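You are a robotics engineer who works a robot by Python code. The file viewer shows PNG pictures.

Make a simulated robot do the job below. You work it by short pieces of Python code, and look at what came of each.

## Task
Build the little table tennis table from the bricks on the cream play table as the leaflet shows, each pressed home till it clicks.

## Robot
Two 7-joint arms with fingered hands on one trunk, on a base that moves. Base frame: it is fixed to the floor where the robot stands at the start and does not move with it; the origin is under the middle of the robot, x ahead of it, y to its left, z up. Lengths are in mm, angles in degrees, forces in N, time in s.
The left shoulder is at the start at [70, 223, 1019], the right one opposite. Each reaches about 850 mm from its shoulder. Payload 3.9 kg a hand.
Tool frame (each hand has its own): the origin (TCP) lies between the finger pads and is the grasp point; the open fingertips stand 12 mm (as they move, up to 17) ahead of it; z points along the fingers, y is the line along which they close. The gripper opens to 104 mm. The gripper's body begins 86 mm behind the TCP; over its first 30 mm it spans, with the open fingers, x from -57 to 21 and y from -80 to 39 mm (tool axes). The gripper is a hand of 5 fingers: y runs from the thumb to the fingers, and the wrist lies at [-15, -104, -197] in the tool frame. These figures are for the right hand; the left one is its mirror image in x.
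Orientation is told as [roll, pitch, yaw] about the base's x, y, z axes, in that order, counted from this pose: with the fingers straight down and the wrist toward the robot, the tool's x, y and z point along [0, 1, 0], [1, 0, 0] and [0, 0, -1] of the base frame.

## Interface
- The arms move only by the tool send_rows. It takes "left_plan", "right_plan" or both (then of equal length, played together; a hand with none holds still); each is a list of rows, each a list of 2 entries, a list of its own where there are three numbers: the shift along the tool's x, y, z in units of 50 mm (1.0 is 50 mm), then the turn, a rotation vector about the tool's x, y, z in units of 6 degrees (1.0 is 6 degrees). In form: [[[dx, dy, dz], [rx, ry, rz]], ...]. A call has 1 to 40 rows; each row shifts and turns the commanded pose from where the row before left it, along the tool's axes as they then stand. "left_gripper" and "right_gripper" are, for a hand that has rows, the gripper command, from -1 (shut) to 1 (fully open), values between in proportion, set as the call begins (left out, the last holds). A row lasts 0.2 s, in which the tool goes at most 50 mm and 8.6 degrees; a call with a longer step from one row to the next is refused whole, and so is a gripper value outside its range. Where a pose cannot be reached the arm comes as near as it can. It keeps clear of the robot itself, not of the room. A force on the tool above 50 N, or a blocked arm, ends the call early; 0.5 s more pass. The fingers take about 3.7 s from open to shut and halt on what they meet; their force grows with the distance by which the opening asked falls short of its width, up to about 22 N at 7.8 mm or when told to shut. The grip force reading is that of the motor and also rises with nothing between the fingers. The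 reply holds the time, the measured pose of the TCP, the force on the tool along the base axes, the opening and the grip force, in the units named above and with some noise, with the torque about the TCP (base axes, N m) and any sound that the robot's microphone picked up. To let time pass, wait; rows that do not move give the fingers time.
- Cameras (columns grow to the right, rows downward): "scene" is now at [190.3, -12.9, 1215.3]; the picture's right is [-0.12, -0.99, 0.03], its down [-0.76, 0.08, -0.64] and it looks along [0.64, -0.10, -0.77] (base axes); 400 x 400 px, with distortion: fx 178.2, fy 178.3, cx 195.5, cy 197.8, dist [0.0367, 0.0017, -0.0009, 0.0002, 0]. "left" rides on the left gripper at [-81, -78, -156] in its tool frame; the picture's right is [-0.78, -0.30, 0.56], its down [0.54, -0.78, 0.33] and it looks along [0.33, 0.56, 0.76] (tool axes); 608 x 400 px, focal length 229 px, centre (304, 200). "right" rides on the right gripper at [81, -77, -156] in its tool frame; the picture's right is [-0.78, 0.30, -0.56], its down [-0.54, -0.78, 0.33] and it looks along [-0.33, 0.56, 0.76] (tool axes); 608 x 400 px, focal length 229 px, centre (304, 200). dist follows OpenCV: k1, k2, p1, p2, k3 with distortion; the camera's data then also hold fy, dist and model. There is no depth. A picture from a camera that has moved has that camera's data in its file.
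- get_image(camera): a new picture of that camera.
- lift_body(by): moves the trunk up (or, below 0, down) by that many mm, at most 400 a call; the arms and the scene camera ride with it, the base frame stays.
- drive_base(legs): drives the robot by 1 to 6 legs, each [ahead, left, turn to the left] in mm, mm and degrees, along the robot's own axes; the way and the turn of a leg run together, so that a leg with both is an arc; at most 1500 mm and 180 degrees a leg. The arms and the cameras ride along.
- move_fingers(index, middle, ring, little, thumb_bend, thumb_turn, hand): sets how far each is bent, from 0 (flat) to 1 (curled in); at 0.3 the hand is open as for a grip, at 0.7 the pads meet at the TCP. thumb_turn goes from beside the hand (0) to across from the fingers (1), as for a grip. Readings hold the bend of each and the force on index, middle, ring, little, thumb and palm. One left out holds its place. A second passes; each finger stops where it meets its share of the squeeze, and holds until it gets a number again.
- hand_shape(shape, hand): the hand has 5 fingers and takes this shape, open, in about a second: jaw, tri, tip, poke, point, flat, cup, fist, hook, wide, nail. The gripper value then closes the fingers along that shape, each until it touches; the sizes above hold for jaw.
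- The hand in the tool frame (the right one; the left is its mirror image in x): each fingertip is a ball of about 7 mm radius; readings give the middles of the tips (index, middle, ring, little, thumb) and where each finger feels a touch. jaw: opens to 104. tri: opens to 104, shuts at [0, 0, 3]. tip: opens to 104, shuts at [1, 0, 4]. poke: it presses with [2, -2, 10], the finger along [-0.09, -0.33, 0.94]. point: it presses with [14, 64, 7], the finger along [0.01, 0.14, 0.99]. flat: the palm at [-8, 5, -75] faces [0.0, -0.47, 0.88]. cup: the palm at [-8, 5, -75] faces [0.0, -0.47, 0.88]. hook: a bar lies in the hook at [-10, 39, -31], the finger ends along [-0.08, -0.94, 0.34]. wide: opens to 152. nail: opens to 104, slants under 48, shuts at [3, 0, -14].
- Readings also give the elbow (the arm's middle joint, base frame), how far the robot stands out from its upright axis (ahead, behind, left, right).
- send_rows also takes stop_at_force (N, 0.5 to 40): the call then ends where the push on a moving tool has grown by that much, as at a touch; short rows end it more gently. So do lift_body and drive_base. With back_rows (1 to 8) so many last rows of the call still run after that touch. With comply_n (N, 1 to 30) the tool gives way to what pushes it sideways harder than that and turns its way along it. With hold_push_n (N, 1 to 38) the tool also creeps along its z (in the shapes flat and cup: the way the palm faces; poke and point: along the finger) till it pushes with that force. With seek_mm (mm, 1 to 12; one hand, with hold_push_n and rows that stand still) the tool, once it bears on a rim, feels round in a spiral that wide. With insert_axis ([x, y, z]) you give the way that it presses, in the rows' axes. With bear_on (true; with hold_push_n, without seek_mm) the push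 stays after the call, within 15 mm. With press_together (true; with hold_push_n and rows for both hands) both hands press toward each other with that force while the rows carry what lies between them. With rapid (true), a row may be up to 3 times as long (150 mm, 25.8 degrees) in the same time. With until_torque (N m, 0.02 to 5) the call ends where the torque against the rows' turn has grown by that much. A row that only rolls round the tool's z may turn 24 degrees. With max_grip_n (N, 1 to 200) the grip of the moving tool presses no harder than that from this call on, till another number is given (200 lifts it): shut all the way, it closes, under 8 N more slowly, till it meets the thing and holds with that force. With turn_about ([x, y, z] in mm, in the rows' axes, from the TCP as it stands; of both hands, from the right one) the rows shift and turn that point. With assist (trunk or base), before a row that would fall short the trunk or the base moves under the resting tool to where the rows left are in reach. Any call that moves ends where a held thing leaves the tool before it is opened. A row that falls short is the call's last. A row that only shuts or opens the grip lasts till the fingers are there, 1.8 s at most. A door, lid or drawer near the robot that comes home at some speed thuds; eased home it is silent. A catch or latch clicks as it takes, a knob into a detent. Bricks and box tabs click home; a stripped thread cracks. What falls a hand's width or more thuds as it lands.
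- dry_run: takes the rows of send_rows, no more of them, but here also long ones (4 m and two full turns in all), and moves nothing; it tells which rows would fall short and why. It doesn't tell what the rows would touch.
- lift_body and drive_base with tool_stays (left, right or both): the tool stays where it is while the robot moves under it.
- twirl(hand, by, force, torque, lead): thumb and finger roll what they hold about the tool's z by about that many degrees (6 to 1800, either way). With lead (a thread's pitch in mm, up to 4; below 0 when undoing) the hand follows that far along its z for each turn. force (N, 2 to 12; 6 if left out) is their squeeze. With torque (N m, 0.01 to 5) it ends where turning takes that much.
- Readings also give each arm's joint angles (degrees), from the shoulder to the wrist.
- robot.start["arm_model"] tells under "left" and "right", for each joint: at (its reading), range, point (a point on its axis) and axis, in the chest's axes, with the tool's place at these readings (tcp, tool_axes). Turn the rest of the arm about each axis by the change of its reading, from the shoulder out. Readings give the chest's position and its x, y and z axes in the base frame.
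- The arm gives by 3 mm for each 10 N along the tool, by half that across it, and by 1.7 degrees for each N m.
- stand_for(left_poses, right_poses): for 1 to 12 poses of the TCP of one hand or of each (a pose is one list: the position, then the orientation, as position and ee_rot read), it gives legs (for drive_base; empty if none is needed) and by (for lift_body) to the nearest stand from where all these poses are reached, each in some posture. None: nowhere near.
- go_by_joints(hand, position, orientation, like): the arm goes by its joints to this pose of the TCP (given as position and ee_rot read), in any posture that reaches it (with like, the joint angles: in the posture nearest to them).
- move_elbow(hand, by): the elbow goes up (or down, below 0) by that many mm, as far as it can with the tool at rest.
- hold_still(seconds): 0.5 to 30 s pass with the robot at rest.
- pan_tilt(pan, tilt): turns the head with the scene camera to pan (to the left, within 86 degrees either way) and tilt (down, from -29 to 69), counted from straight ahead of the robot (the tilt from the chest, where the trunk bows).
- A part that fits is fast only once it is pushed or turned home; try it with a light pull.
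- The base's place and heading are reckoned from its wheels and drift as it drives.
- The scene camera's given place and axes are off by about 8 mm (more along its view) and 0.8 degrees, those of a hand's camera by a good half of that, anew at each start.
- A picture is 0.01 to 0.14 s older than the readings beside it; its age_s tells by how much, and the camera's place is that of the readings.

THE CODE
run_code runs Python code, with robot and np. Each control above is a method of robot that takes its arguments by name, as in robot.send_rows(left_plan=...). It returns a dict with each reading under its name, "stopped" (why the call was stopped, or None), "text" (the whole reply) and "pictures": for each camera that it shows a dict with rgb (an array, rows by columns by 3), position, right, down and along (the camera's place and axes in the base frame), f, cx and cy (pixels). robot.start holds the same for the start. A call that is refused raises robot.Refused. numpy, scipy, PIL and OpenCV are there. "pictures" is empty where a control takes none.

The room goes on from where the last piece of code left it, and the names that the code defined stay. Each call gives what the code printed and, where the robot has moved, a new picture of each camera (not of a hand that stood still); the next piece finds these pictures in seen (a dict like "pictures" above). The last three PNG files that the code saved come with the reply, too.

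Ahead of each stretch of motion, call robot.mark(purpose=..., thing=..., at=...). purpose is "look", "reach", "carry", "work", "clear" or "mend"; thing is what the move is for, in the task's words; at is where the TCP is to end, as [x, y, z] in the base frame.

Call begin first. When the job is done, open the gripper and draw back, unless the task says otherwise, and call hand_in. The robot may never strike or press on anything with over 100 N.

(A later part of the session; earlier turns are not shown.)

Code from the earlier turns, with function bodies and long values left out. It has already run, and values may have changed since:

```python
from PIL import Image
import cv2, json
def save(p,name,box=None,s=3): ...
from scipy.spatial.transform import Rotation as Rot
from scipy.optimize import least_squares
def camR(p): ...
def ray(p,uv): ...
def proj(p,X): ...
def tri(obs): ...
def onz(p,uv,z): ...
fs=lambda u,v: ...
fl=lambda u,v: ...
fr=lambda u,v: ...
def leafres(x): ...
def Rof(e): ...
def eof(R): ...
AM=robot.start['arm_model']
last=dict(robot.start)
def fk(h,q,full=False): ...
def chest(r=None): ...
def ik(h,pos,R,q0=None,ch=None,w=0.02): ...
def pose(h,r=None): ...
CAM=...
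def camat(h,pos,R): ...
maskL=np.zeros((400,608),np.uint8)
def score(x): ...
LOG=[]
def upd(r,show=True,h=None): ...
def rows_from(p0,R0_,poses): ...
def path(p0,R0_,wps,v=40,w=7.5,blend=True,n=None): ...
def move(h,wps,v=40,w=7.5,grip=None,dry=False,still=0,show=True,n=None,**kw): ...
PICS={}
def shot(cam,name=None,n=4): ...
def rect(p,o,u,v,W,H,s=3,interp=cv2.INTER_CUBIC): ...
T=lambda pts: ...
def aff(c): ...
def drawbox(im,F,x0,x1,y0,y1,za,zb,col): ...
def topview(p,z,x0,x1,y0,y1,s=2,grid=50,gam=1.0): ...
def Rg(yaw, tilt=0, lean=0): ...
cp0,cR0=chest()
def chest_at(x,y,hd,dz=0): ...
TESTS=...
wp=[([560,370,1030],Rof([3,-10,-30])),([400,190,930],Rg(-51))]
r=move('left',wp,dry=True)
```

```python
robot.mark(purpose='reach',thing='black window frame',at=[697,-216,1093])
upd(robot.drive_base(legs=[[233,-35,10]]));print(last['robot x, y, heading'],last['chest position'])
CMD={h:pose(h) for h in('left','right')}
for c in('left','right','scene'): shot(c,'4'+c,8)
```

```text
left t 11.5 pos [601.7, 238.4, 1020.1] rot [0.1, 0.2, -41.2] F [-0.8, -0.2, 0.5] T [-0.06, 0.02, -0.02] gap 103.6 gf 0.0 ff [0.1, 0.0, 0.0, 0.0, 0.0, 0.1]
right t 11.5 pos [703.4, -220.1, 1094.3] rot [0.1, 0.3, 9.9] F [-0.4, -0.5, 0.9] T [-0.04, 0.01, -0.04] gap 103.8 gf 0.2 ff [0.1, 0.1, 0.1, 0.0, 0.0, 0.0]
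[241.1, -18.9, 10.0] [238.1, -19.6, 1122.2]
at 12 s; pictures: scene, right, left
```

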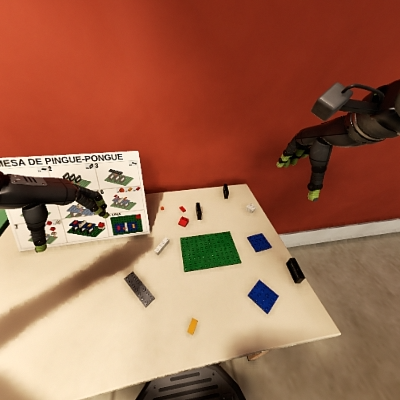

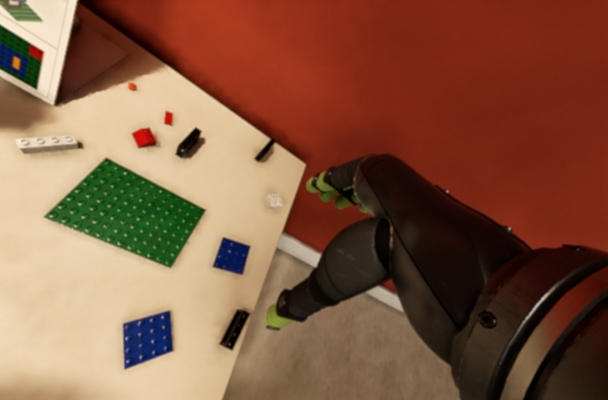

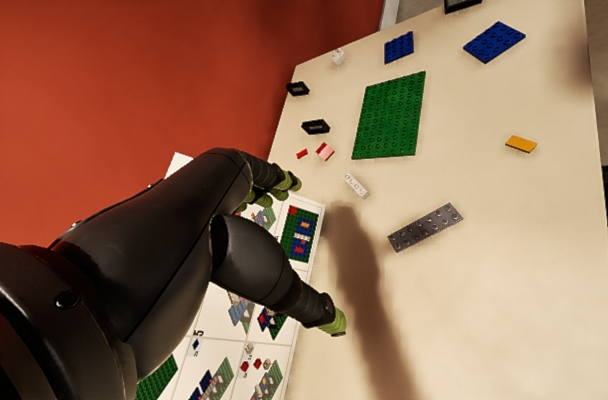

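```python
from scipy.ndimage import map_coordinates, gaussian_filter1d
def Rz(a): 
    a=np.radians(a);c,s=np.cos(a),np.sin(a);return np.array([[c,-s,0],[s,c,0],[0,0,1]])
def RV(v): return cv2.Rodrigues(np.radians(np.array(v,float)))[0]
GL=dict(P=15.6,zt=770.,tb=3.0)
# nx (along local x), ny, height in pitches, studs
SH=dict(base=(8,12,None,1),A=(4,1,2.4,1),B=(4,1,2.4,1),C=(4,1,2.4,1),grey=(7,2,.4,1),b1=(4,4,.4,1),b2=(4,4,.4,1),w4=(4,1,1.2,1),rt=(2,1,.4,0),ot=(2,1,.4,0),w2=(2,2,1.2,1),sl=(2,2,1.2,0))
XY=dict(base=[710,-48,12],A=[876,-8,9],B=[1003,-133,0],C=[646,-308,4],grey=[575,157,49],b1=[748,-232,20],b2=[572,-202,45],w4=[712,112,-30],rt=[897,60,38],ot=[492,-5,-18],w2=[915,-230,45],sl=[825,47,-22])
def dims(n,G=None):
    G=G or GL;a,b,hh,_=SH[n];return np.array([a*G['P']-.2,b*G['P']-.2,G['tb'] if hh is None else hh*G['P']])
def opose(n,xy=None,G=None):
    G=G or GL;x=XY[n] if xy is None else xy;return np.array([x[0],x[1],G['zt']]),Rz(x[2])
CE={c:np.zeros(6) for c in('left','right','scene')}
BO=np.zeros(3);PE={};EB={c:0. for c in CE}
PRE=['0left','0right','scene1','l2','3left','3right','3scene']
def cal(p,ce=None,pe=None,bo=None):
    ce=CE[p['cam']] if ce is None else ce
    M=camR(p);u,_,vt=np.linalg.svd(M);M=u@vt;pos=p['position']+M@ce[:3];M=M@RV(ce[3:])
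    if pe is not None: pos=pos+pe[:3];M=RV(pe[3:])@M
    if bo is not None: Z=Rz(bo[2]);c0=np.array([700,0,0.]);pos=Z@(pos-c0)+c0+[bo[0],bo[1],0];M=Z@M
    q=dict(p);q.update(position=pos,right=M[:,0],down=M[:,1],along=M[:,2]);return q
def CP(k): return cal(PICS[k],pe=PE.get(k),bo=BO if k in PRE else None)
EDG=[]
for ax in range(3):
    o=[i for i in range(3) if i!=ax]
    for s1 in(-1,1):
        for s2 in(-1,1):
            a=np.zeros(3);a[o[0]]=s1/2;a[o[1]]=s2/2;b=a.copy();a[ax]=-.5;b[ax]=.5
            EDG.append((a+[0,0,.5],b+[0,0,.5],np.eye(3)[o[0]]*s1,np.eye(3)[o[1]]*s2))
def vis_edges(p,t,R,D):
    c=R.T@(p['position']-t);out=[]
    for a,b,n1,n2 in EDG:
        v1=(c-a*D)@n1>0;v2=(c-a*D)@n2>0
        if v1 or v2: out.append((a,b,v1!=v2))
    return out
def studs(n):
    a,b,hh,s=SH[n]
    if n=='sl': return np.array([[.5*GL['P'],j*GL['P'],dims(n)[2]] for j in(-.5,.5)])
    if not s:return np.zeros((0,3))
    return np.array([[(i-(a-1)/2)*GL['P'],(j-(b-1)/2)*GL['P'],dims(n)[2]] for i in range(a) for j in range(b)])
circ=np.array([[np.cos(a),np.sin(a),0] for a in np.linspace(0,2*np.pi,17)])
SHT=0.21
maskR=maskL[:,::-1].copy()
HM={'left':cv2.dilate(maskL,np.ones((13,13),np.uint8)),'right':cv2.dilate(maskR,np.ones((17,17),np.uint8))}
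def measure(p,n,t,R,rng=4,step=2.5,mask='hand',minc=25,occl=(),sign=1):
    D=dims(n);im=p['rgb'];H,W=im.shape[:2];out=[]
    ch={'base':[1,0,0],'b1':[.6,.4,0],'b2':[.6,.4,0],'rt':[0,1,0],'sl':[0,1,0],'ot':[0,0,1]}.get(n,[.33,.34,.33]);g=im@np.array(ch,np.float32)
    cen=proj(p,t+R@[0,0,D[2]/2])[0];cl=R.T@(p['position']-t);S=studs(n)
    if isinstance(mask,str): mask=HM.get(p['cam'])
    for a,b,sil in vis_edges(p,t,R,D):
        if not sil:continue
        if min((t+R@(a*D)-p['position'])@p['along'],(t+R@(b*D)-p['position'])@p['along'])<20:continue
        ua,ub=proj(p,[t+R@(a*D),t+R@(b*D)]);Lp=np.linalg.norm(ub-ua)
        if Lp<4 or Lp>1500:continue
        d=(ub-ua)/Lp;nn=np.array([d[1],-d[0]]);nn*=np.sign(nn@((ua+ub)/2-cen))
        m=min(2.0/Lp,.5)
        for s in np.linspace(m,1-m,max(1,min(40,int((Lp-4)/step)+1))):
            l=a+(b-a)*s;X=t+R@(l*D);u=proj(p,X)[0]
            if not(rng+2<u[0]<W-rng-3 and rng+2<u[1]<H-rng-3):continue
            if mask is not None and mask[int(u[1]),int(u[0])]:continue
            if l[2]==1 and len(S):
                v=cl-l*D;q=l*D+v/v[2]*SHT*GL['P']
                if np.min(np.linalg.norm(S[:,:2]-q[:2],axis=1))<0.3*GL['P']+0.8:continue
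            if any(hits(p['position'],X,*o) for o in occl):continue
            ts=np.arange(-rng-1.5,rng+1.51,.25);pr=map_coordinates(g,[u[1]+ts*nn[1],u[0]+ts*nn[0]],order=1)
            gr=gaussian_filter1d(pr,2.5,order=1)*4
            gr=gr if sign==1 else np.abs(gr)
            i=6+np.argmax(gr[6:-6])
            if gr[i]<minc/2.5 or gr[i]<gr[i-1] or gr[i]<gr[i+1]:continue
            w=np.clip(gr[i-5:i+6]-.4*gr[i],0,None);e=(w*ts[i-5:i+6]).sum()/w.sum()
            out.append(np.r_[l,u+e*nn,nn])
    return np.array(out).reshape(-1,7)
def hits(c,X,t,R,D,mg=2.0):
    o=R.T@(c-t);d=R.T@(X-c);lo=np.array([-D[0]/2,-D[1]/2,0])-mg;hi=np.array([D[0]/2,D[1]/2,D[2]+2])+mg
    t1=(lo-o)/(d+1e-9);t2=(hi-o)/(d+1e-9);return np.max(np.minimum(t1,t2))<np.min(np.maximum(t1,t2))
def eres(p,m,t,R,D,eb=0): return ((proj(p,t+(m[:,:3]*D)@R.T)-m[:,3:5])*m[:,5:7]).sum(1)+eb
def overlay(p,objs,name,box=None,s=4,pts=None,ms=(),gam=0.75,st=True):
    H,W=p['rgb'].shape[:2];box=box or(0,0,W,H);box=[int(b) for b in box]
    im=np.array(Image.fromarray((255*(np.clip(p['rgb'],0,255)/255)**gam).astype(np.uint8)).crop(box).resize((int((box[2]-box[0])*s),int((box[3]-box[1])*s)),Image.BICUBIC))
    f=lambda uv:np.int32(np.round(np.clip(((np.array(uv)-box[:2]+.5)*s-.5),-1e5,1e5)*16))
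    for n,t,R in objs:
        D=dims(n)
        if (t-p['position'])@p['along']<40:continue
        for a,b,sil in vis_edges(p,t,R,D):
            cv2.polylines(im,[f(proj(p,[t+R@(a*D),t+R@(b*D)]))],False,(0,255,255),1,cv2.LINE_AA,4)
        if st:
            for c in studs(n): cv2.polylines(im,[f(proj(p,t+(c+circ*.3*GL['P']+[0,0,SHT*GL['P']])@R.T))],False,(255,0,255),1,cv2.LINE_AA,4)
    for m in ms:
        for u in m[:,3:5]:cv2.circle(im,tuple(f(u)),24,(255,255,0),-1,cv2.LINE_AA,4)
    if pts is not None:
        for X,rad in pts: cv2.circle(im,tuple(f(proj(p,X)[0])),int(16*s*rad*p['f']/((np.array(X)-p['position'])@p['along'])),(255,60,0),1,cv2.LINE_AA,4)
    if name:Image.fromarray(im).save(name)
    return im
KS=PRE+['4left','4right','4scene']
# coarse: green plate corners
def green_quad(p):
    im=p['rgb'];m=((im[...,1]>im[...,0]*1.5)&(im[...,1]>im[...,2]*1.3)).astype(np.uint8)
    t,R=opose('base');D=dims('base');c=proj(p,t+(np.array([[-.5,-.5,1],[.5,-.5,1],[.5,.5,1],[-.5,.5,1]])*D)@R.T)
    return c
OBS={}
def bundle(keys,names,rng,fixP=False,verbose=True):
    global BO
    for k in keys:
        for n in names:
            m=measure(CP(k),n,*opose(n),rng=rng)
            if len(m)>3:OBS[k,n]=m
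            else:OBS.pop((k,n),None)
    solve(verbose)
EXTRA=[]
def solve(verbose=True):
    global BO
    keys=sorted({k for k,n in OBS});names=sorted({n for k,n in OBS});cams=list(CE)
    x0=np.r_[np.concatenate([CE[c] for c in cams]),[EB[c] for c in cams],BO,GL['P'],GL['zt'],GL['tb'],np.concatenate([XY[n] for n in names]),np.concatenate([PE.get(k,np.zeros(6)) for k in keys])]
    def un(x):
        o=27+3*len(names)
        return {c:x[6*i:6*i+6] for i,c in enumerate(cams)},dict(zip(cams,x[18:21])),x[21:24],dict(P=x[24],zt=x[25],tb=x[26]),{n:x[27+3*i:30+3*i] for i,n in enumerate(names)},{k:x[o+6*i:o+6*i+6] for i,k in enumerate(keys)}
    def res(x,det=False):
        ce,eb,bo,G,xy,pe=un(x);cp={k:cal(PICS[k],ce[PICS[k]['cam']],pe[k],bo if k in PRE else None) for k in keys};r=[];d={}
        for (k,n),m in OBS.items():
            e=eres(cp[k],m,*opose(n,xy[n],G),dims(n,G),eb[PICS[k]['cam']]);d.setdefault(k,[]).append(e)
            e=e/0.3;r.append(np.sign(e)*np.sqrt(2*(np.sqrt(1+e*e)-1))*min(1,np.sqrt(25/len(m))))
        if det:return {k:round(float(np.median(np.abs(np.concatenate(v)))),2) for k,v in d.items()}
        for c in cams:r.append(ce[c]/([5,5,7,.5,.5,.5] if c=='scene' else[3,3,4,.3,.3,.3]));r.append([eb[c]/.3])
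        r.append(bo/[6,6,.5]);r.append([(G['tb']-3)/2])
        for k in keys:r.append(pe[k]/PSIG)
        for f in EXTRA:r.append(np.atleast_1d(f(ce,G,xy)))
        return np.concatenate(r)
    o=least_squares(res,x0,max_nfev=15,x_scale='jac');ce,eb,BO,G,xy,pe=un(o.x);CE.update(ce);EB.update(eb);GL.update(G);XY.update(xy);PE.update(pe)
    if verbose:
        sd=np.sqrt(np.diag(np.linalg.pinv(o.jac.T@o.jac)));print('cost',round(o.cost),{k:round(v,2) for k,v in GL.items()},sd[24:27],'BO',BO,'EB',o.x[18:21])
        for i,c in enumerate(cams):print(c,CE[c],sd[6*i:6*i+6])
        print(res(o.x,True))
PSIG=np.array([.5,.5,.5,.08,.08,.08])
import time;t0=time.time()
bundle(KS,['base'],8,verbose=False);bundle(KS,['base','b1','b2','grey'],6,verbose=False);bundle(KS,['base','b1','b2','grey','A','B','C','ot','rt'],4,verbose=False);bundle(KS,['base','b1','b2','grey','A','B','C','ot','rt'],2)
print(time.time()-t0,{n:np.round(v,1).tolist() for n,v in XY.items()})
allo=lambda:[(n,*opose(n)) for n in XY]
overlay(CP('4left'),allo(),'a.png',(270,0,560,270),5);overlay(CP('4right'),allo(),'b.png',(0,70,320,380),4)
```

```text
cost 317 {'P': np.float64(16.04), 'zt': np.float64(759.33), 'tb': np.float64(6.42)} [0.06 2.64 0.19] BO [-0.5  -3.66 -0.04] EB [-0.44 -0.65 -0.16]
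left [-0.8   2.1   6.69  0.33 -0.24 -0.17] [1.5  1.14 1.89 0.1  0.08 0.13]
right [ 5.67  0.13 -1.34 -0.33  0.3  -0.04] [1.91 1.63 2.08 0.11 0.09 0.14]
scene [ 4.81 -4.03 10.72 -0.27  0.72  0.05] [1.74 1.79 2.19 0.1  0.14 0.14]
{'0left': 0.12, '0right': 0.12, 'scene1': 0.07, 'l2': 0.1, '3left': 0.1, '3right': 0.11, '3scene': 0.07, '4left': 0.09, '4right': 0.1, '4scene': 0.07}
14.768038272857666 {'base': [718.8, -56.5, 11.8], 'A': [887.3, -15.1, 9.0], 'B': [1020.4, -139.6, 2.2], 'C': [652.7, -322.6, 5.6], 'grey': [582.8, 153.1, 49.0], 'b1': [759.3, -240.7, 19.9], 'b2': [578.8, -210.8, 46.5], 'w4': [712, 112, -30], 'rt': [909.6, 54.2, 37.8], 'ot': [497.0, -9.8, -20.7], 'w2': [915, -230, 45], 'sl': [825, 47, -22]}
at 12 s; pictures: a.png, b.png
```

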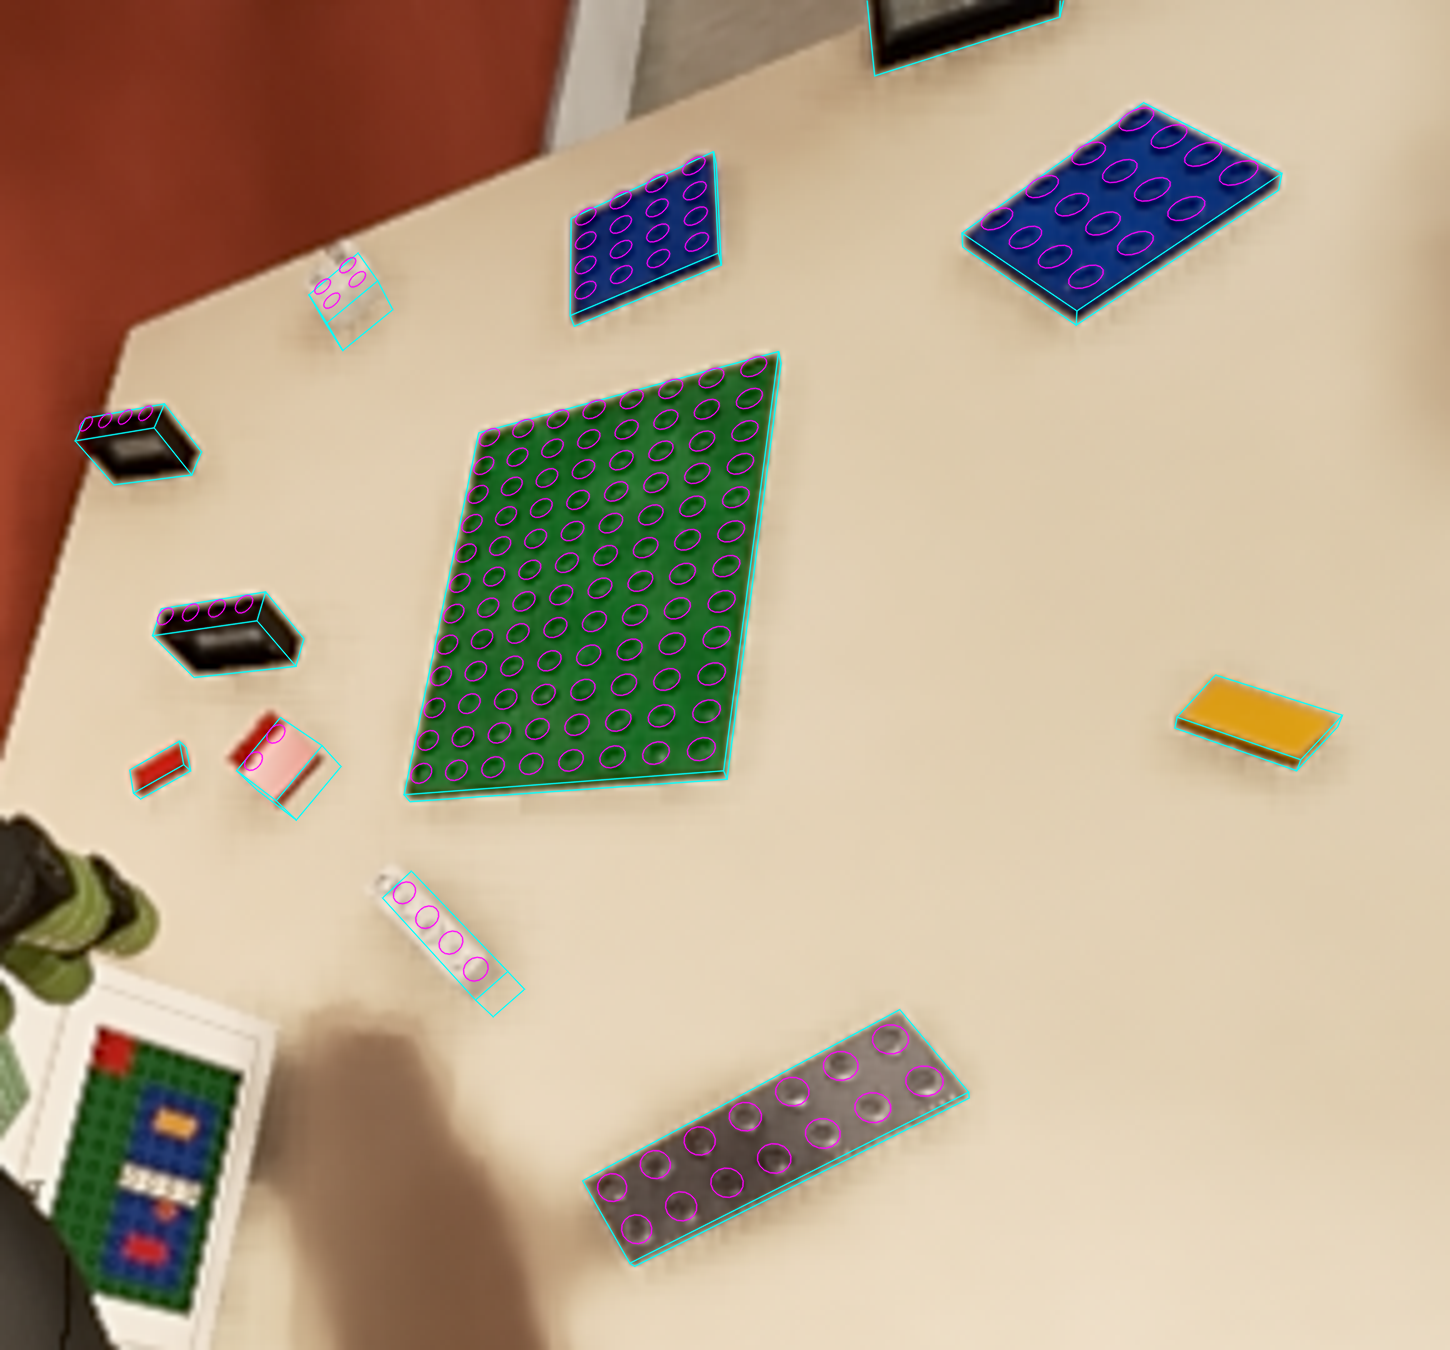

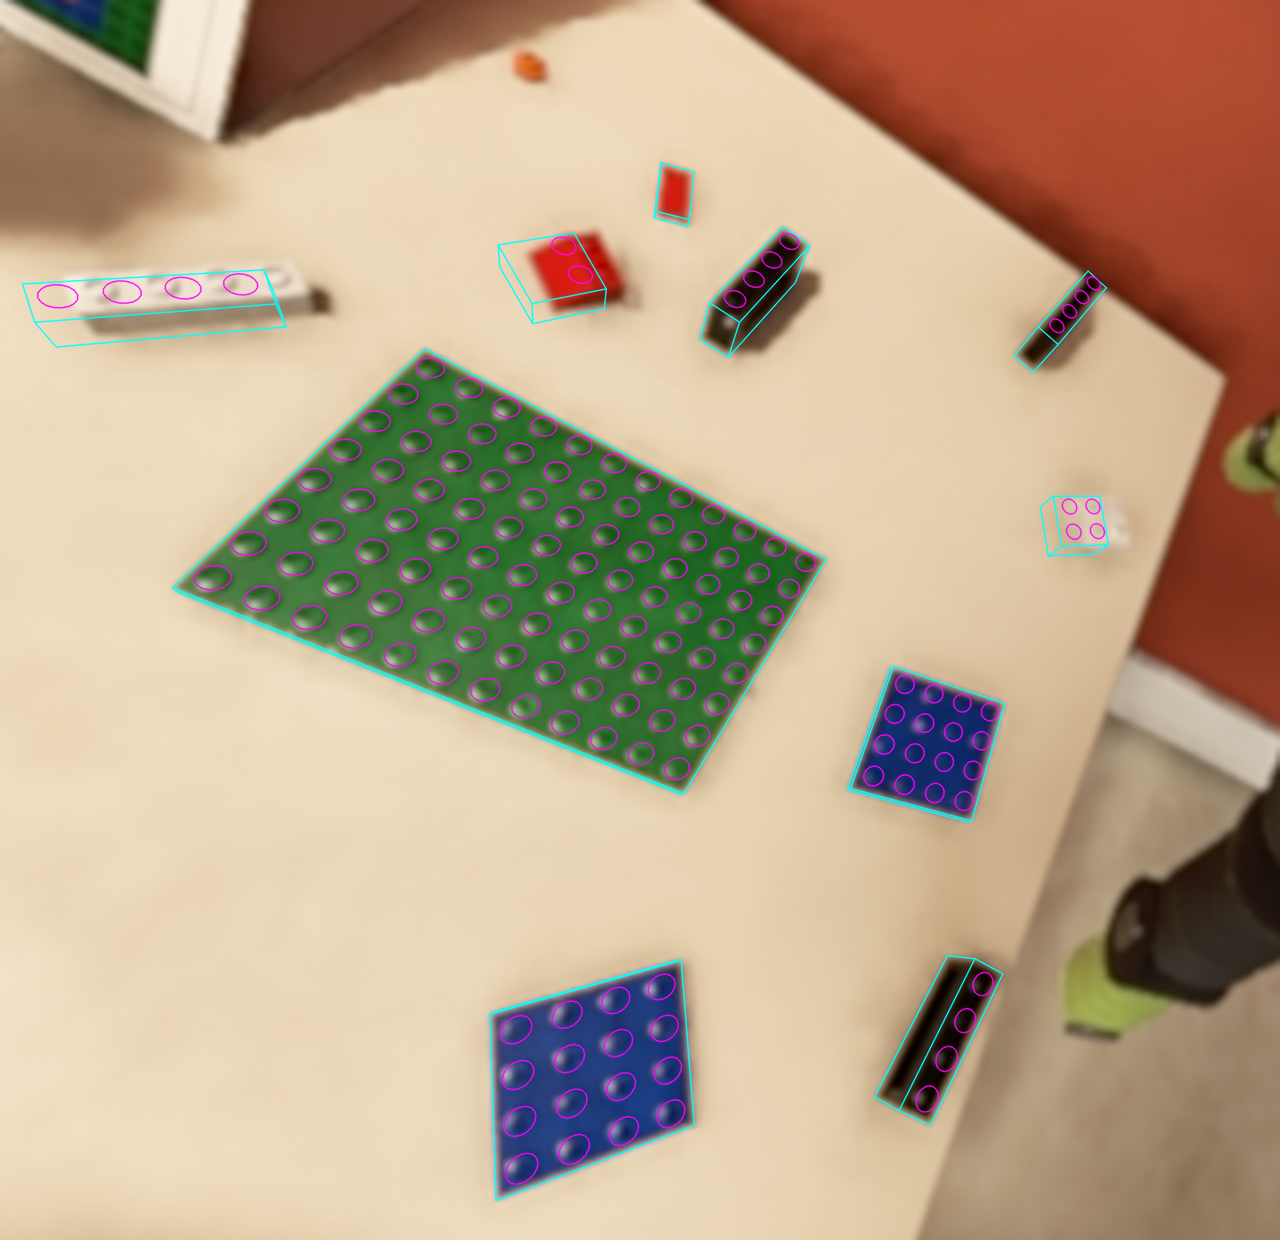

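```python
def crop_at(p,X,half,s,objs=(),**kw):
    u=proj(p,X)[0];return overlay(p,objs,None,(u[0]-half,u[1]-half,u[0]+half,u[1]+half),s,**kw)
def tile(ims,name,nc=3):
    h=max(i.shape[0] for i in ims);w=max(i.shape[1] for i in ims);nr=-(-len(ims)//nc);o=np.zeros((nr*h,min(nc,len(ims))*w,3),np.uint8)
    for k,i in enumerate(ims):o[(k//nc)*h:(k//nc)*h+i.shape[0],(k%nc)*w:(k%nc)*w+i.shape[1]]=i
    Image.fromarray(o).save(name)
ims=[crop_at(CP(k),opose(n)[0]+[0,0,19],22,10,gam=0.5) for k,n in[('3left','C'),('l2','C'),('4scene','C'),('4left','A'),('4left','B'),('leaf1','A')]]
tile(ims,'a.png')
ims=[crop_at(CP('4scene'),pose('right')[0]+[0,0,40],70,5,gam=0.5),crop_at(CP('4scene'),pose('left')[0]+[0,0,40],70,5,gam=0.5)]
tile(ims,'b.png')
```

```text
at 12 s; pictures: a.png, b.png
```

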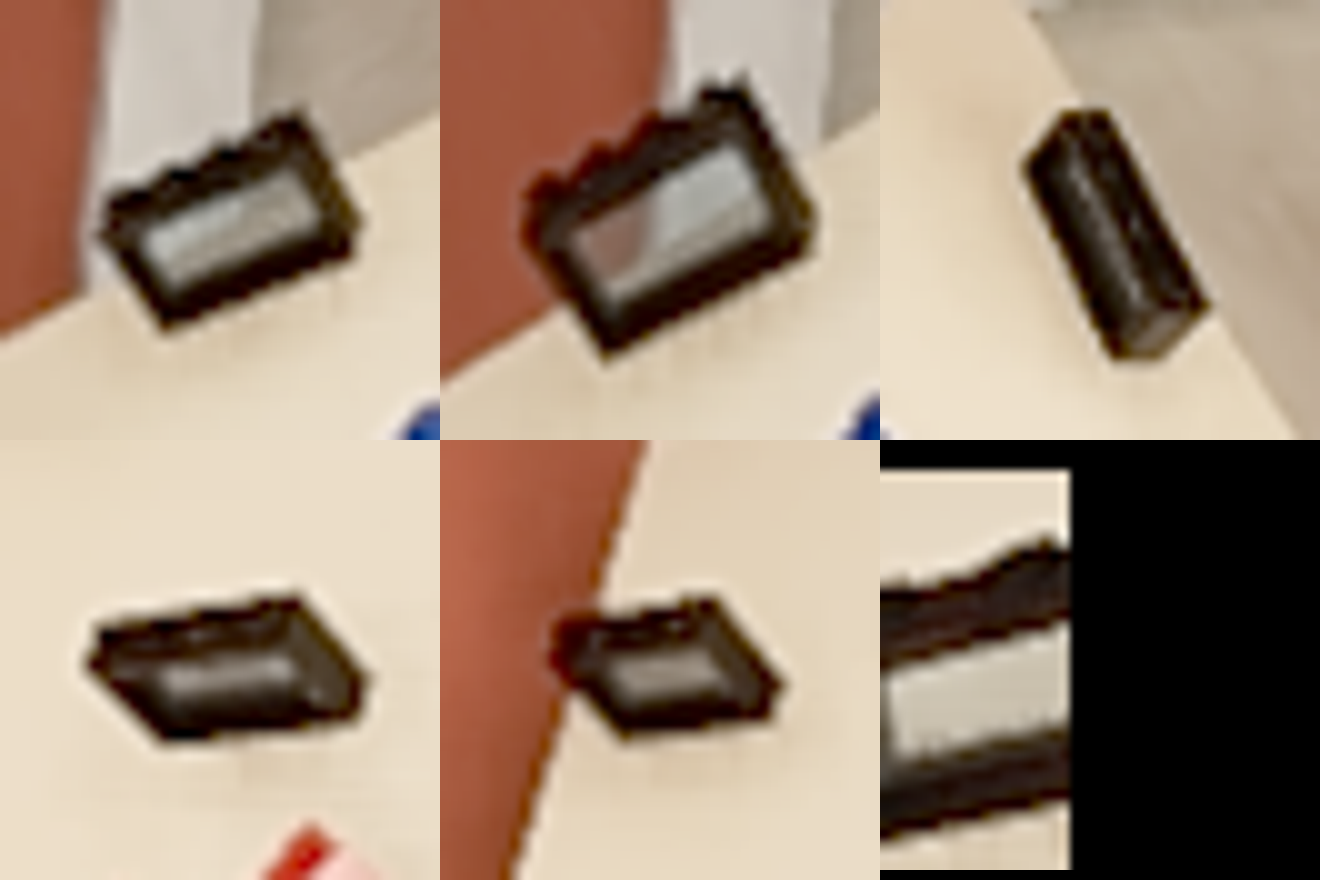

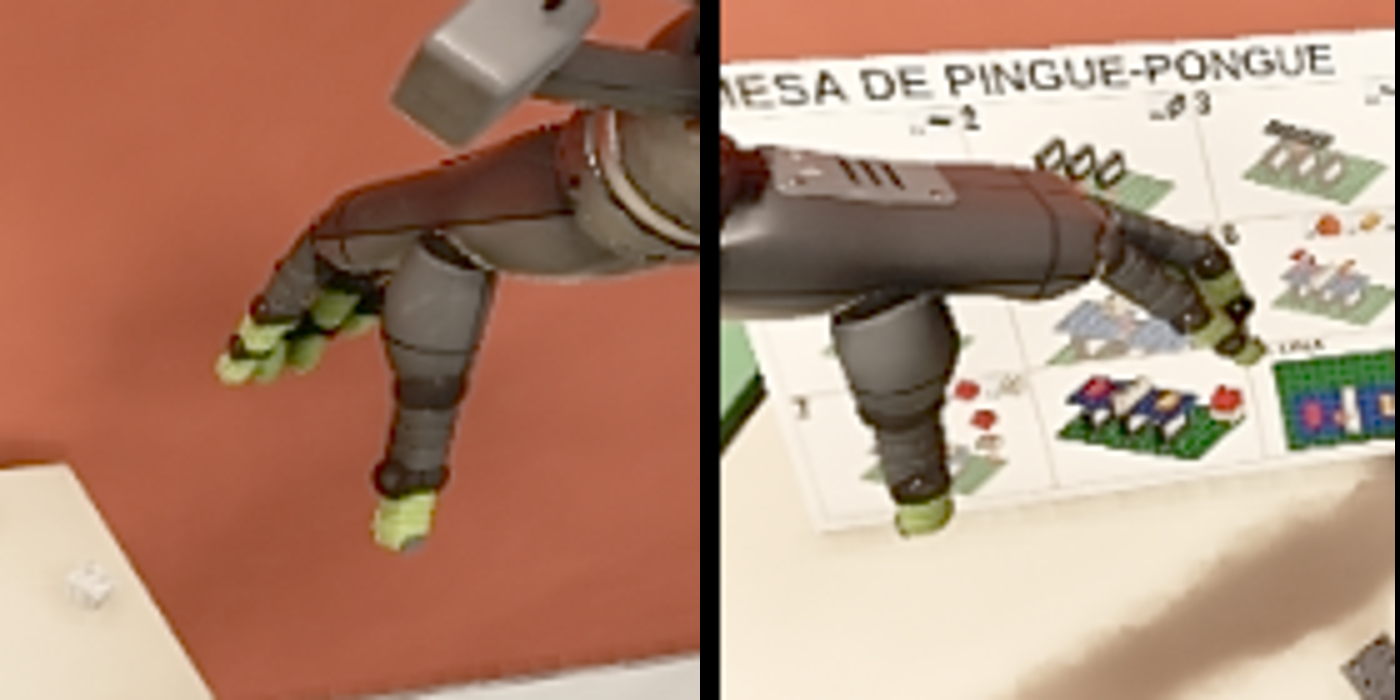

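```python
def upd(r,show=True,h=None):
    for k,v in r.items():
        if k not in('pictures',): last[k]=v
    LOG.append({k:v for k,v in r.items() if k!='pictures'})
    if show:
        for h in ([h] if h else ['left','right']): print(h,'t',r.get('time_s'),'pos',r.get(h+'_position'),'rot',r.get(h+'_ee_rot'),'F',r.get(h+'_ft_force'),'T',r.get(h+'_ft_torque'),'gap',r.get(h+'_finger_gap'),'gf',r.get(h+'_gripper_force'),'ff',r.get(h+'_finger forces'))
        ex={k:v for k,v in r.items() if k not in robot.start and 'allow a turn' not in k}
        if r.get('stopped') or ex: print('  STOP:',r.get('stopped'),ex)
    return r
gv=lambda mm:float(np.clip(mm/52-1,-1,1))
def tcp_from_cam(p):
    h=p['cam'];c,M=CAM[h];u,_,vt=np.linalg.svd(camR(p)@M.T);R=u@vt;return p['position']-R@c,R
x,y,a=XY['C']
robot.mark(purpose='reach',thing='black window frame',at=[x,y,785])
upd(robot.hand_shape(shape='tip',hand='right'),h='right');print(last['right_fingertips'],last['right_bend'])
r=move('right',[([x,y,860],Rg(a))],grip=gv(84));print(last['right_fingertips'],last['right_bend'],last['right_joint angles'],r['pictures'].keys())
for c in('left','right','scene'): shot(c,'5'+c,8)
print(PICS['5left']['position'],PICS['4left']['position'],last['left_position'])
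t_,R_=tcp_from_cam(PICS['5right']);print(t_,eof(R_),CMD['right'][0])
```

```text
right t 12.4 pos [701.9, -220.7, 1095.9] rot [0.1, 0.2, 9.9] F [0.0, 0.5, 0.5] T [-0.02, -0.03, 0.05] gap 103.4 gf 0.1 ff [0.0, 0.0, 0.1, 0.1, 0.0, 0.1]
[[0.1, 58.3, 3.1], [-9.6, -2.8, -46.0], [-25.8, -7.2, -52.4], [-37.9, -9.3, -56.7], [0.3, -58.8, 3.0]] [0.31, 0.92, 0.93, 0.93, 0.3, 0.97]
right t 15.1 pos [651.8, -320.7, 861.1] rot [-0.1, -0.1, 5.8] F [-0.7, -0.7, 0.2] T [-0.01, 0.0, 0.01] gap 85.7 gf 0.3 ff [0.0, 0.0, 0.0, 0.0, 0.1, 0.0]
[[-0.2, 48.6, 4.8], [-8.8, -4.5, -46.6], [-24.4, -6.7, -56.5], [-36.8, -7.6, -61.6], [-0.3, -50.0, 3.0]] [0.37, 0.93, 0.95, 0.96, 0.37, 0.98] [14.9, 106.0, -33.9, 137.1, 43.4, -42.8, 71.9] dict_keys([])
[ 488.   227.9 1176.8] [ 489.5  229.4 1175.5] [599.8, 237.7, 1020.6]
[ 650.95 -319.39  860.44] [-0.17 -0.14  5.9 ] [ 652.72 -322.61  860.  ]
at 15 s; pictures: scene, right
```

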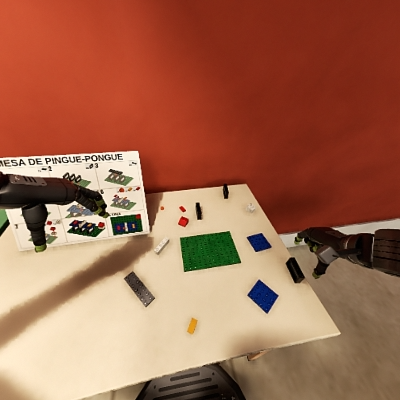

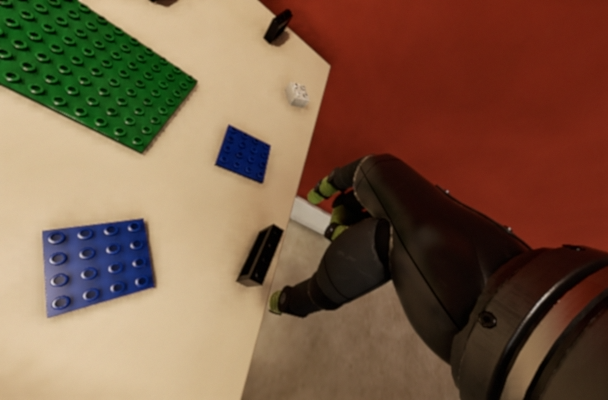

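```python
PSIG=np.array([1,1,1,.12,.12,.12])
EXTRA[:]=[lambda ce,G,xy:(G['P']-16)/0.005]
XY['w4']=[722,106,-30];XY['sl']=[838,42,-22];XY['w2']=[925,-238,45]
NM=['base','b1','b2','grey','A','B','C','ot','rt']
bundle(['5right'],NM,4,verbose=False);bundle(['5right'],NM,2)
print({n:np.round(v,1).tolist() for n,v in XY.items()},PE['5right'])
def tool_in(k):
    "TCP pose in the world from the fitted camera of picture k"
    q=CP(k) if isinstance(k,str) else k;h=q['cam'];c,M=CAM[h];u,_,vt=np.linalg.svd(M);M=u@vt;ce=CE[h];c=c+M@ce[:3];M=M@RV(ce[3:]);R=camR(q)@M.T;return q['position']-R@c,R
def tips(k):
    q=CP(k) if isinstance(k,str) else k;t,R=tool_in(q);f=np.array(q['read'][q['cam']+'_fingertips']);return [(t+R@f[i],7) for i in(0,4)]
print(tool_in('5right')[0],eof(tool_in('5right')[1]))
overlay(CP('5right'),allo(),'a.png',(200,110,380,340),6,pts=tips('5right'));overlay(CP('5right'),allo(),'b.png',(0,0,220,330),4.5)
print(robot.dry_run(right_plan=[[[0,0,0],[0,0,0]]])['text'])
print(np.abs(PICS['5left']['rgb']-PICS['4left']['rgb'])[60:170,340:440].mean(), cv2.phaseCorrelate(PICS['5left']['rgb'][60:260,340:480,0],PICS['4left']['rgb'][60:260,340:480,0]))
```

```text
cost 355 {'P': np.float64(16.0), 'zt': np.float64(761.45), 'tb': np.float64(6.15)} [0.   2.32 0.16] BO [ 0.61 -3.98 -0.04] EB [-0.45 -0.68 -0.17]
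left [-1.38  2.15  6.25  0.29 -0.25 -0.19] [1.57 1.38 2.05 0.11 0.09 0.14]
right [ 3.44 -1.02 -1.73 -0.29  0.3  -0.09] [1.7  1.55 2.23 0.11 0.1  0.14]
scene [ 3.83 -4.07 11.34 -0.23  0.66  0.03] [1.76 1.98 2.16 0.11 0.15 0.15]
{'0left': 0.12, '0right': 0.11, 'scene1': 0.07, 'l2': 0.11, '3left': 0.11, '3right': 0.11, '3scene': 0.07, '4left': 0.1, '4right': 0.09, '4scene': 0.07, '5right': 0.13}
{'base': [718.5, -55.2, 11.9], 'A': [886.2, -13.7, 9.1], 'B': [1018.9, -137.5, 2.4], 'C': [652.7, -320.0, 5.7], 'grey': [582.9, 153.5, 49.0], 'b1': [759.0, -238.4, 19.9], 'b2': [579.1, -208.8, 46.6], 'w4': [722, 106, -30], 'rt': [908.3, 55.2, 37.9], 'ot': [497.5, -8.8, -20.6], 'w2': [925, -238, 45], 'sl': [838, 42, -22]} [-0.32  0.55 -1.27  0.    0.04  0.07]
[ 650.62 -318.73  859.12] [-0.17 -0.11  5.96]
every row is in reach
right fingertips at the last pose, as now bent (base frame): [[700.0, -317.0, 857.0], [648.0, -331.0, 908.0], [647.0, -348.0, 917.0], [647.0, -360.0, 923.0], [602.0, -327.0, 858.0]]
5.651246 ((0.18269822217892795, -0.2031529245191166), 0.9844601734479268)
at 15 s; pictures: scene, a.png, b.png
```

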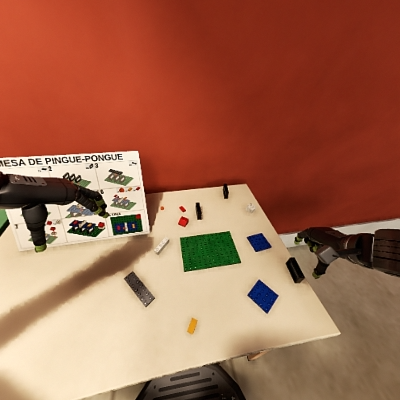

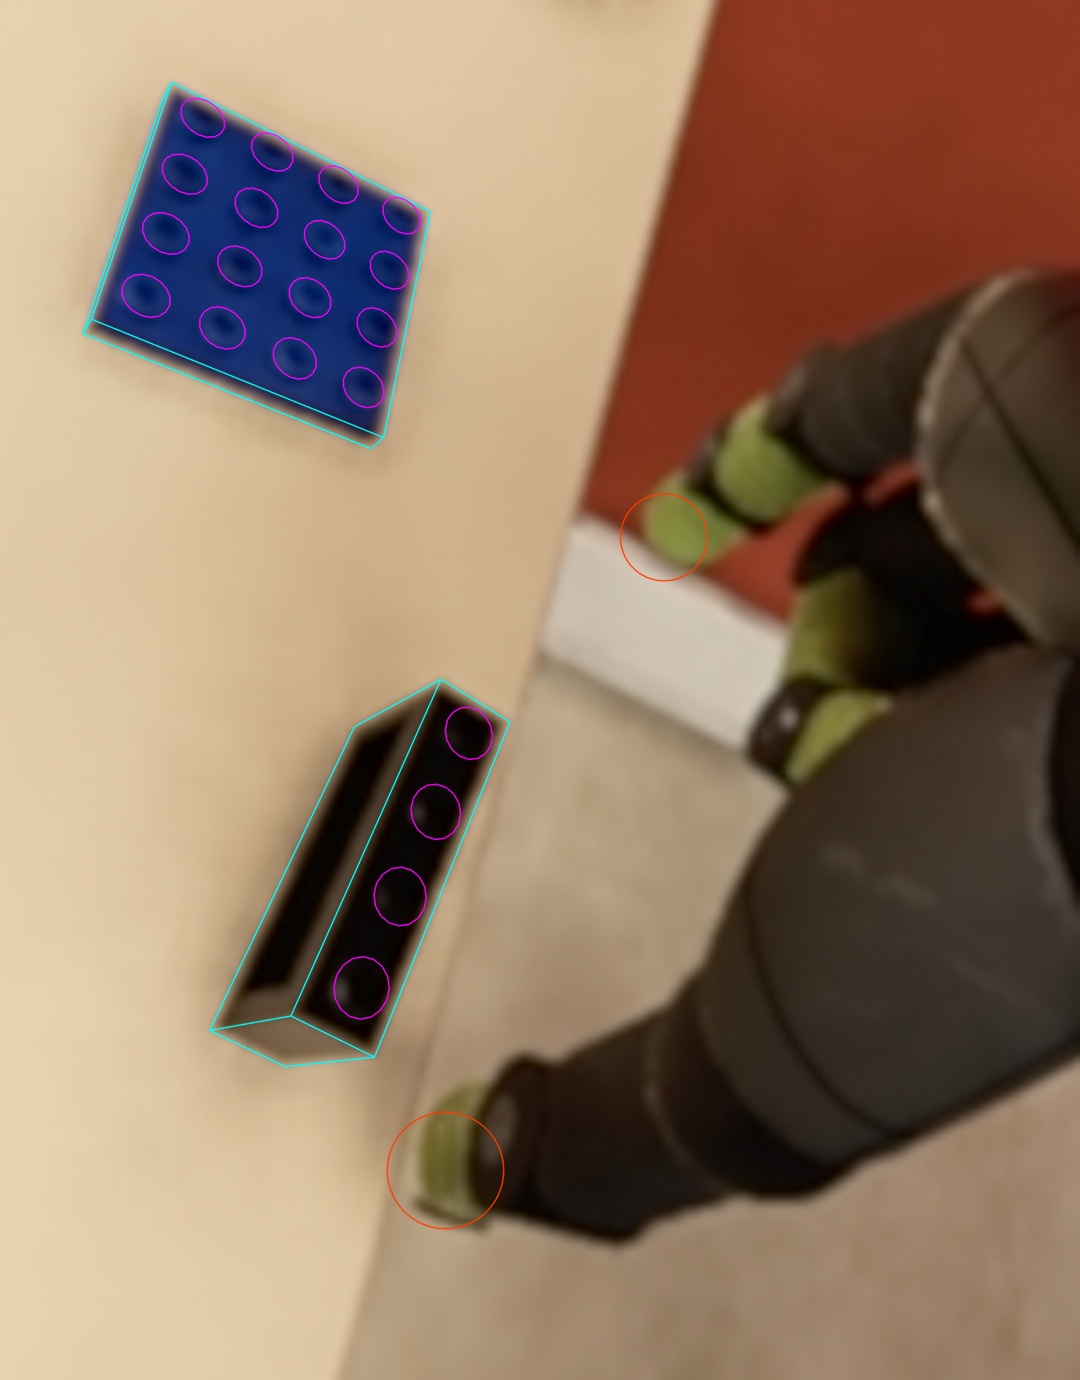

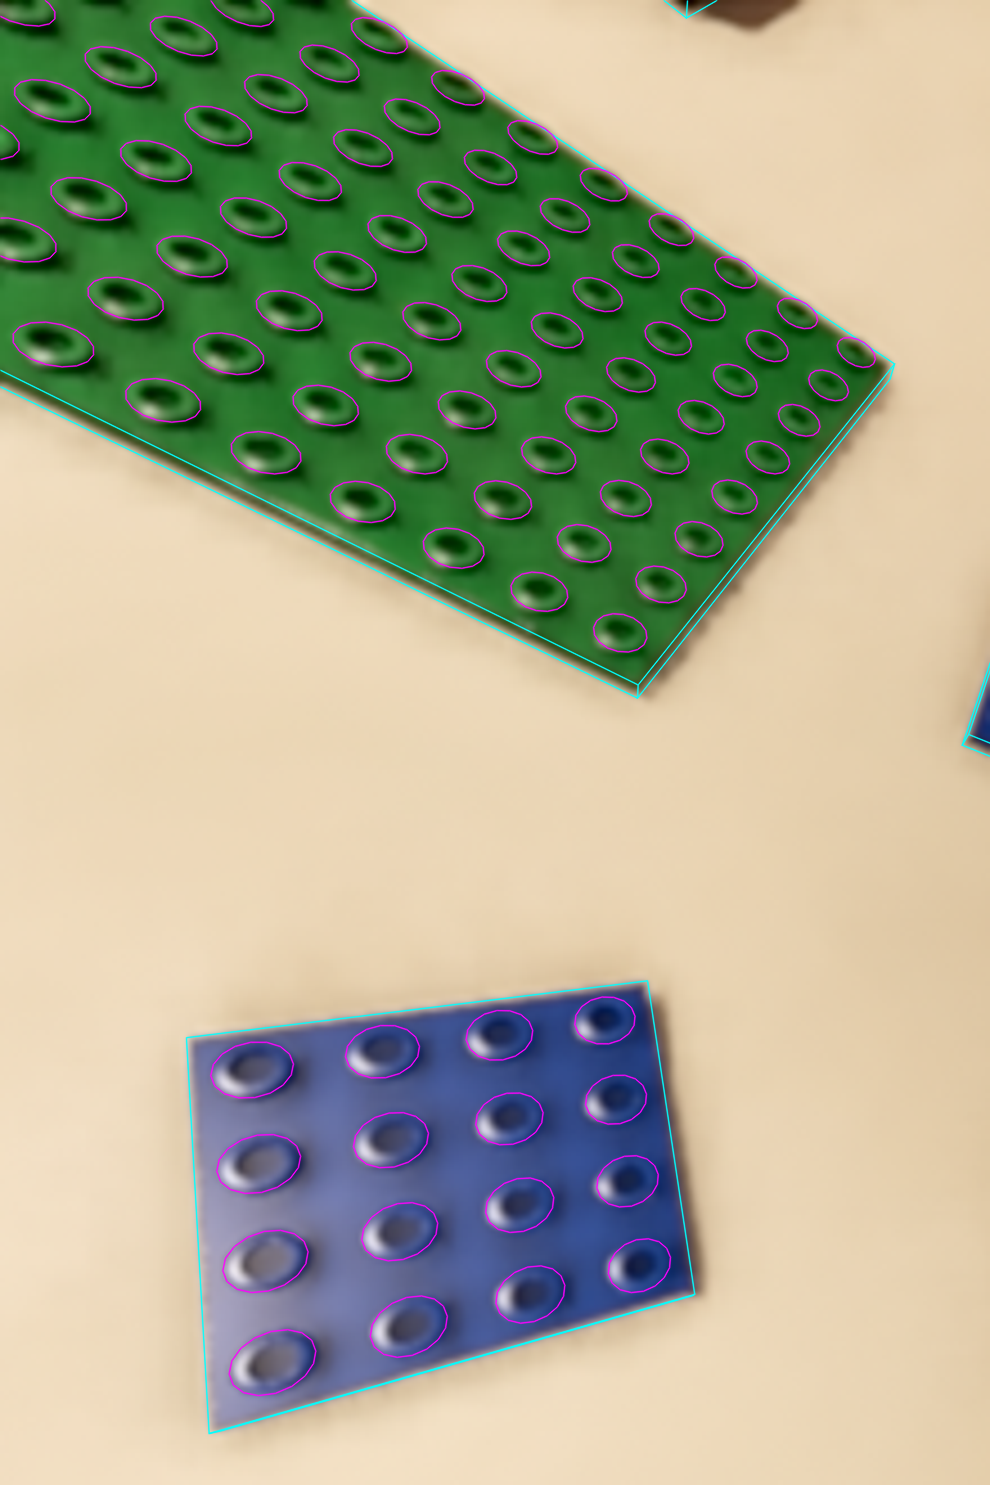

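```python
def tips_h(h,r,idx=(0,1,2,3,4)):
    t,R=pose(h,r);f=np.array(r[h+'_fingertips']);return [(t+R@f[i],7) for i in idx]
def tips(k,idx=(0,4)):
    q=CP(k) if isinstance(k,str) else k;t,R=tool_in(q);f=np.array(q['read'][q['cam']+'_fingertips']);return [(t+R@f[i],7) for i in idx]
a=overlay(CP('4left'),[],None,(608-400,140,608-250,350),4,pts=tips('4left',(0,1,2,3,4)),gam=.55)[:,::-1]
b=overlay(CP('4right'),[],None,(250,140,400,350),4,pts=tips('4right',(0,1,2,3,4)),gam=.55)
tile([a,b],'a.png')
ims=[]
for k,h,kk in[('5scene','right','5right'),('4scene','right','4right'),('4scene','left','4left')]:
    ims.append(crop_at(CP(k),pose(h,PICS[k]['read'])[0],42,7,objs=[('C',*opose('C'))],pts=tips(kk),gam=.55))
tile(ims,'b.png')
```

```text
at 15 s; pictures: a.png, b.png
```

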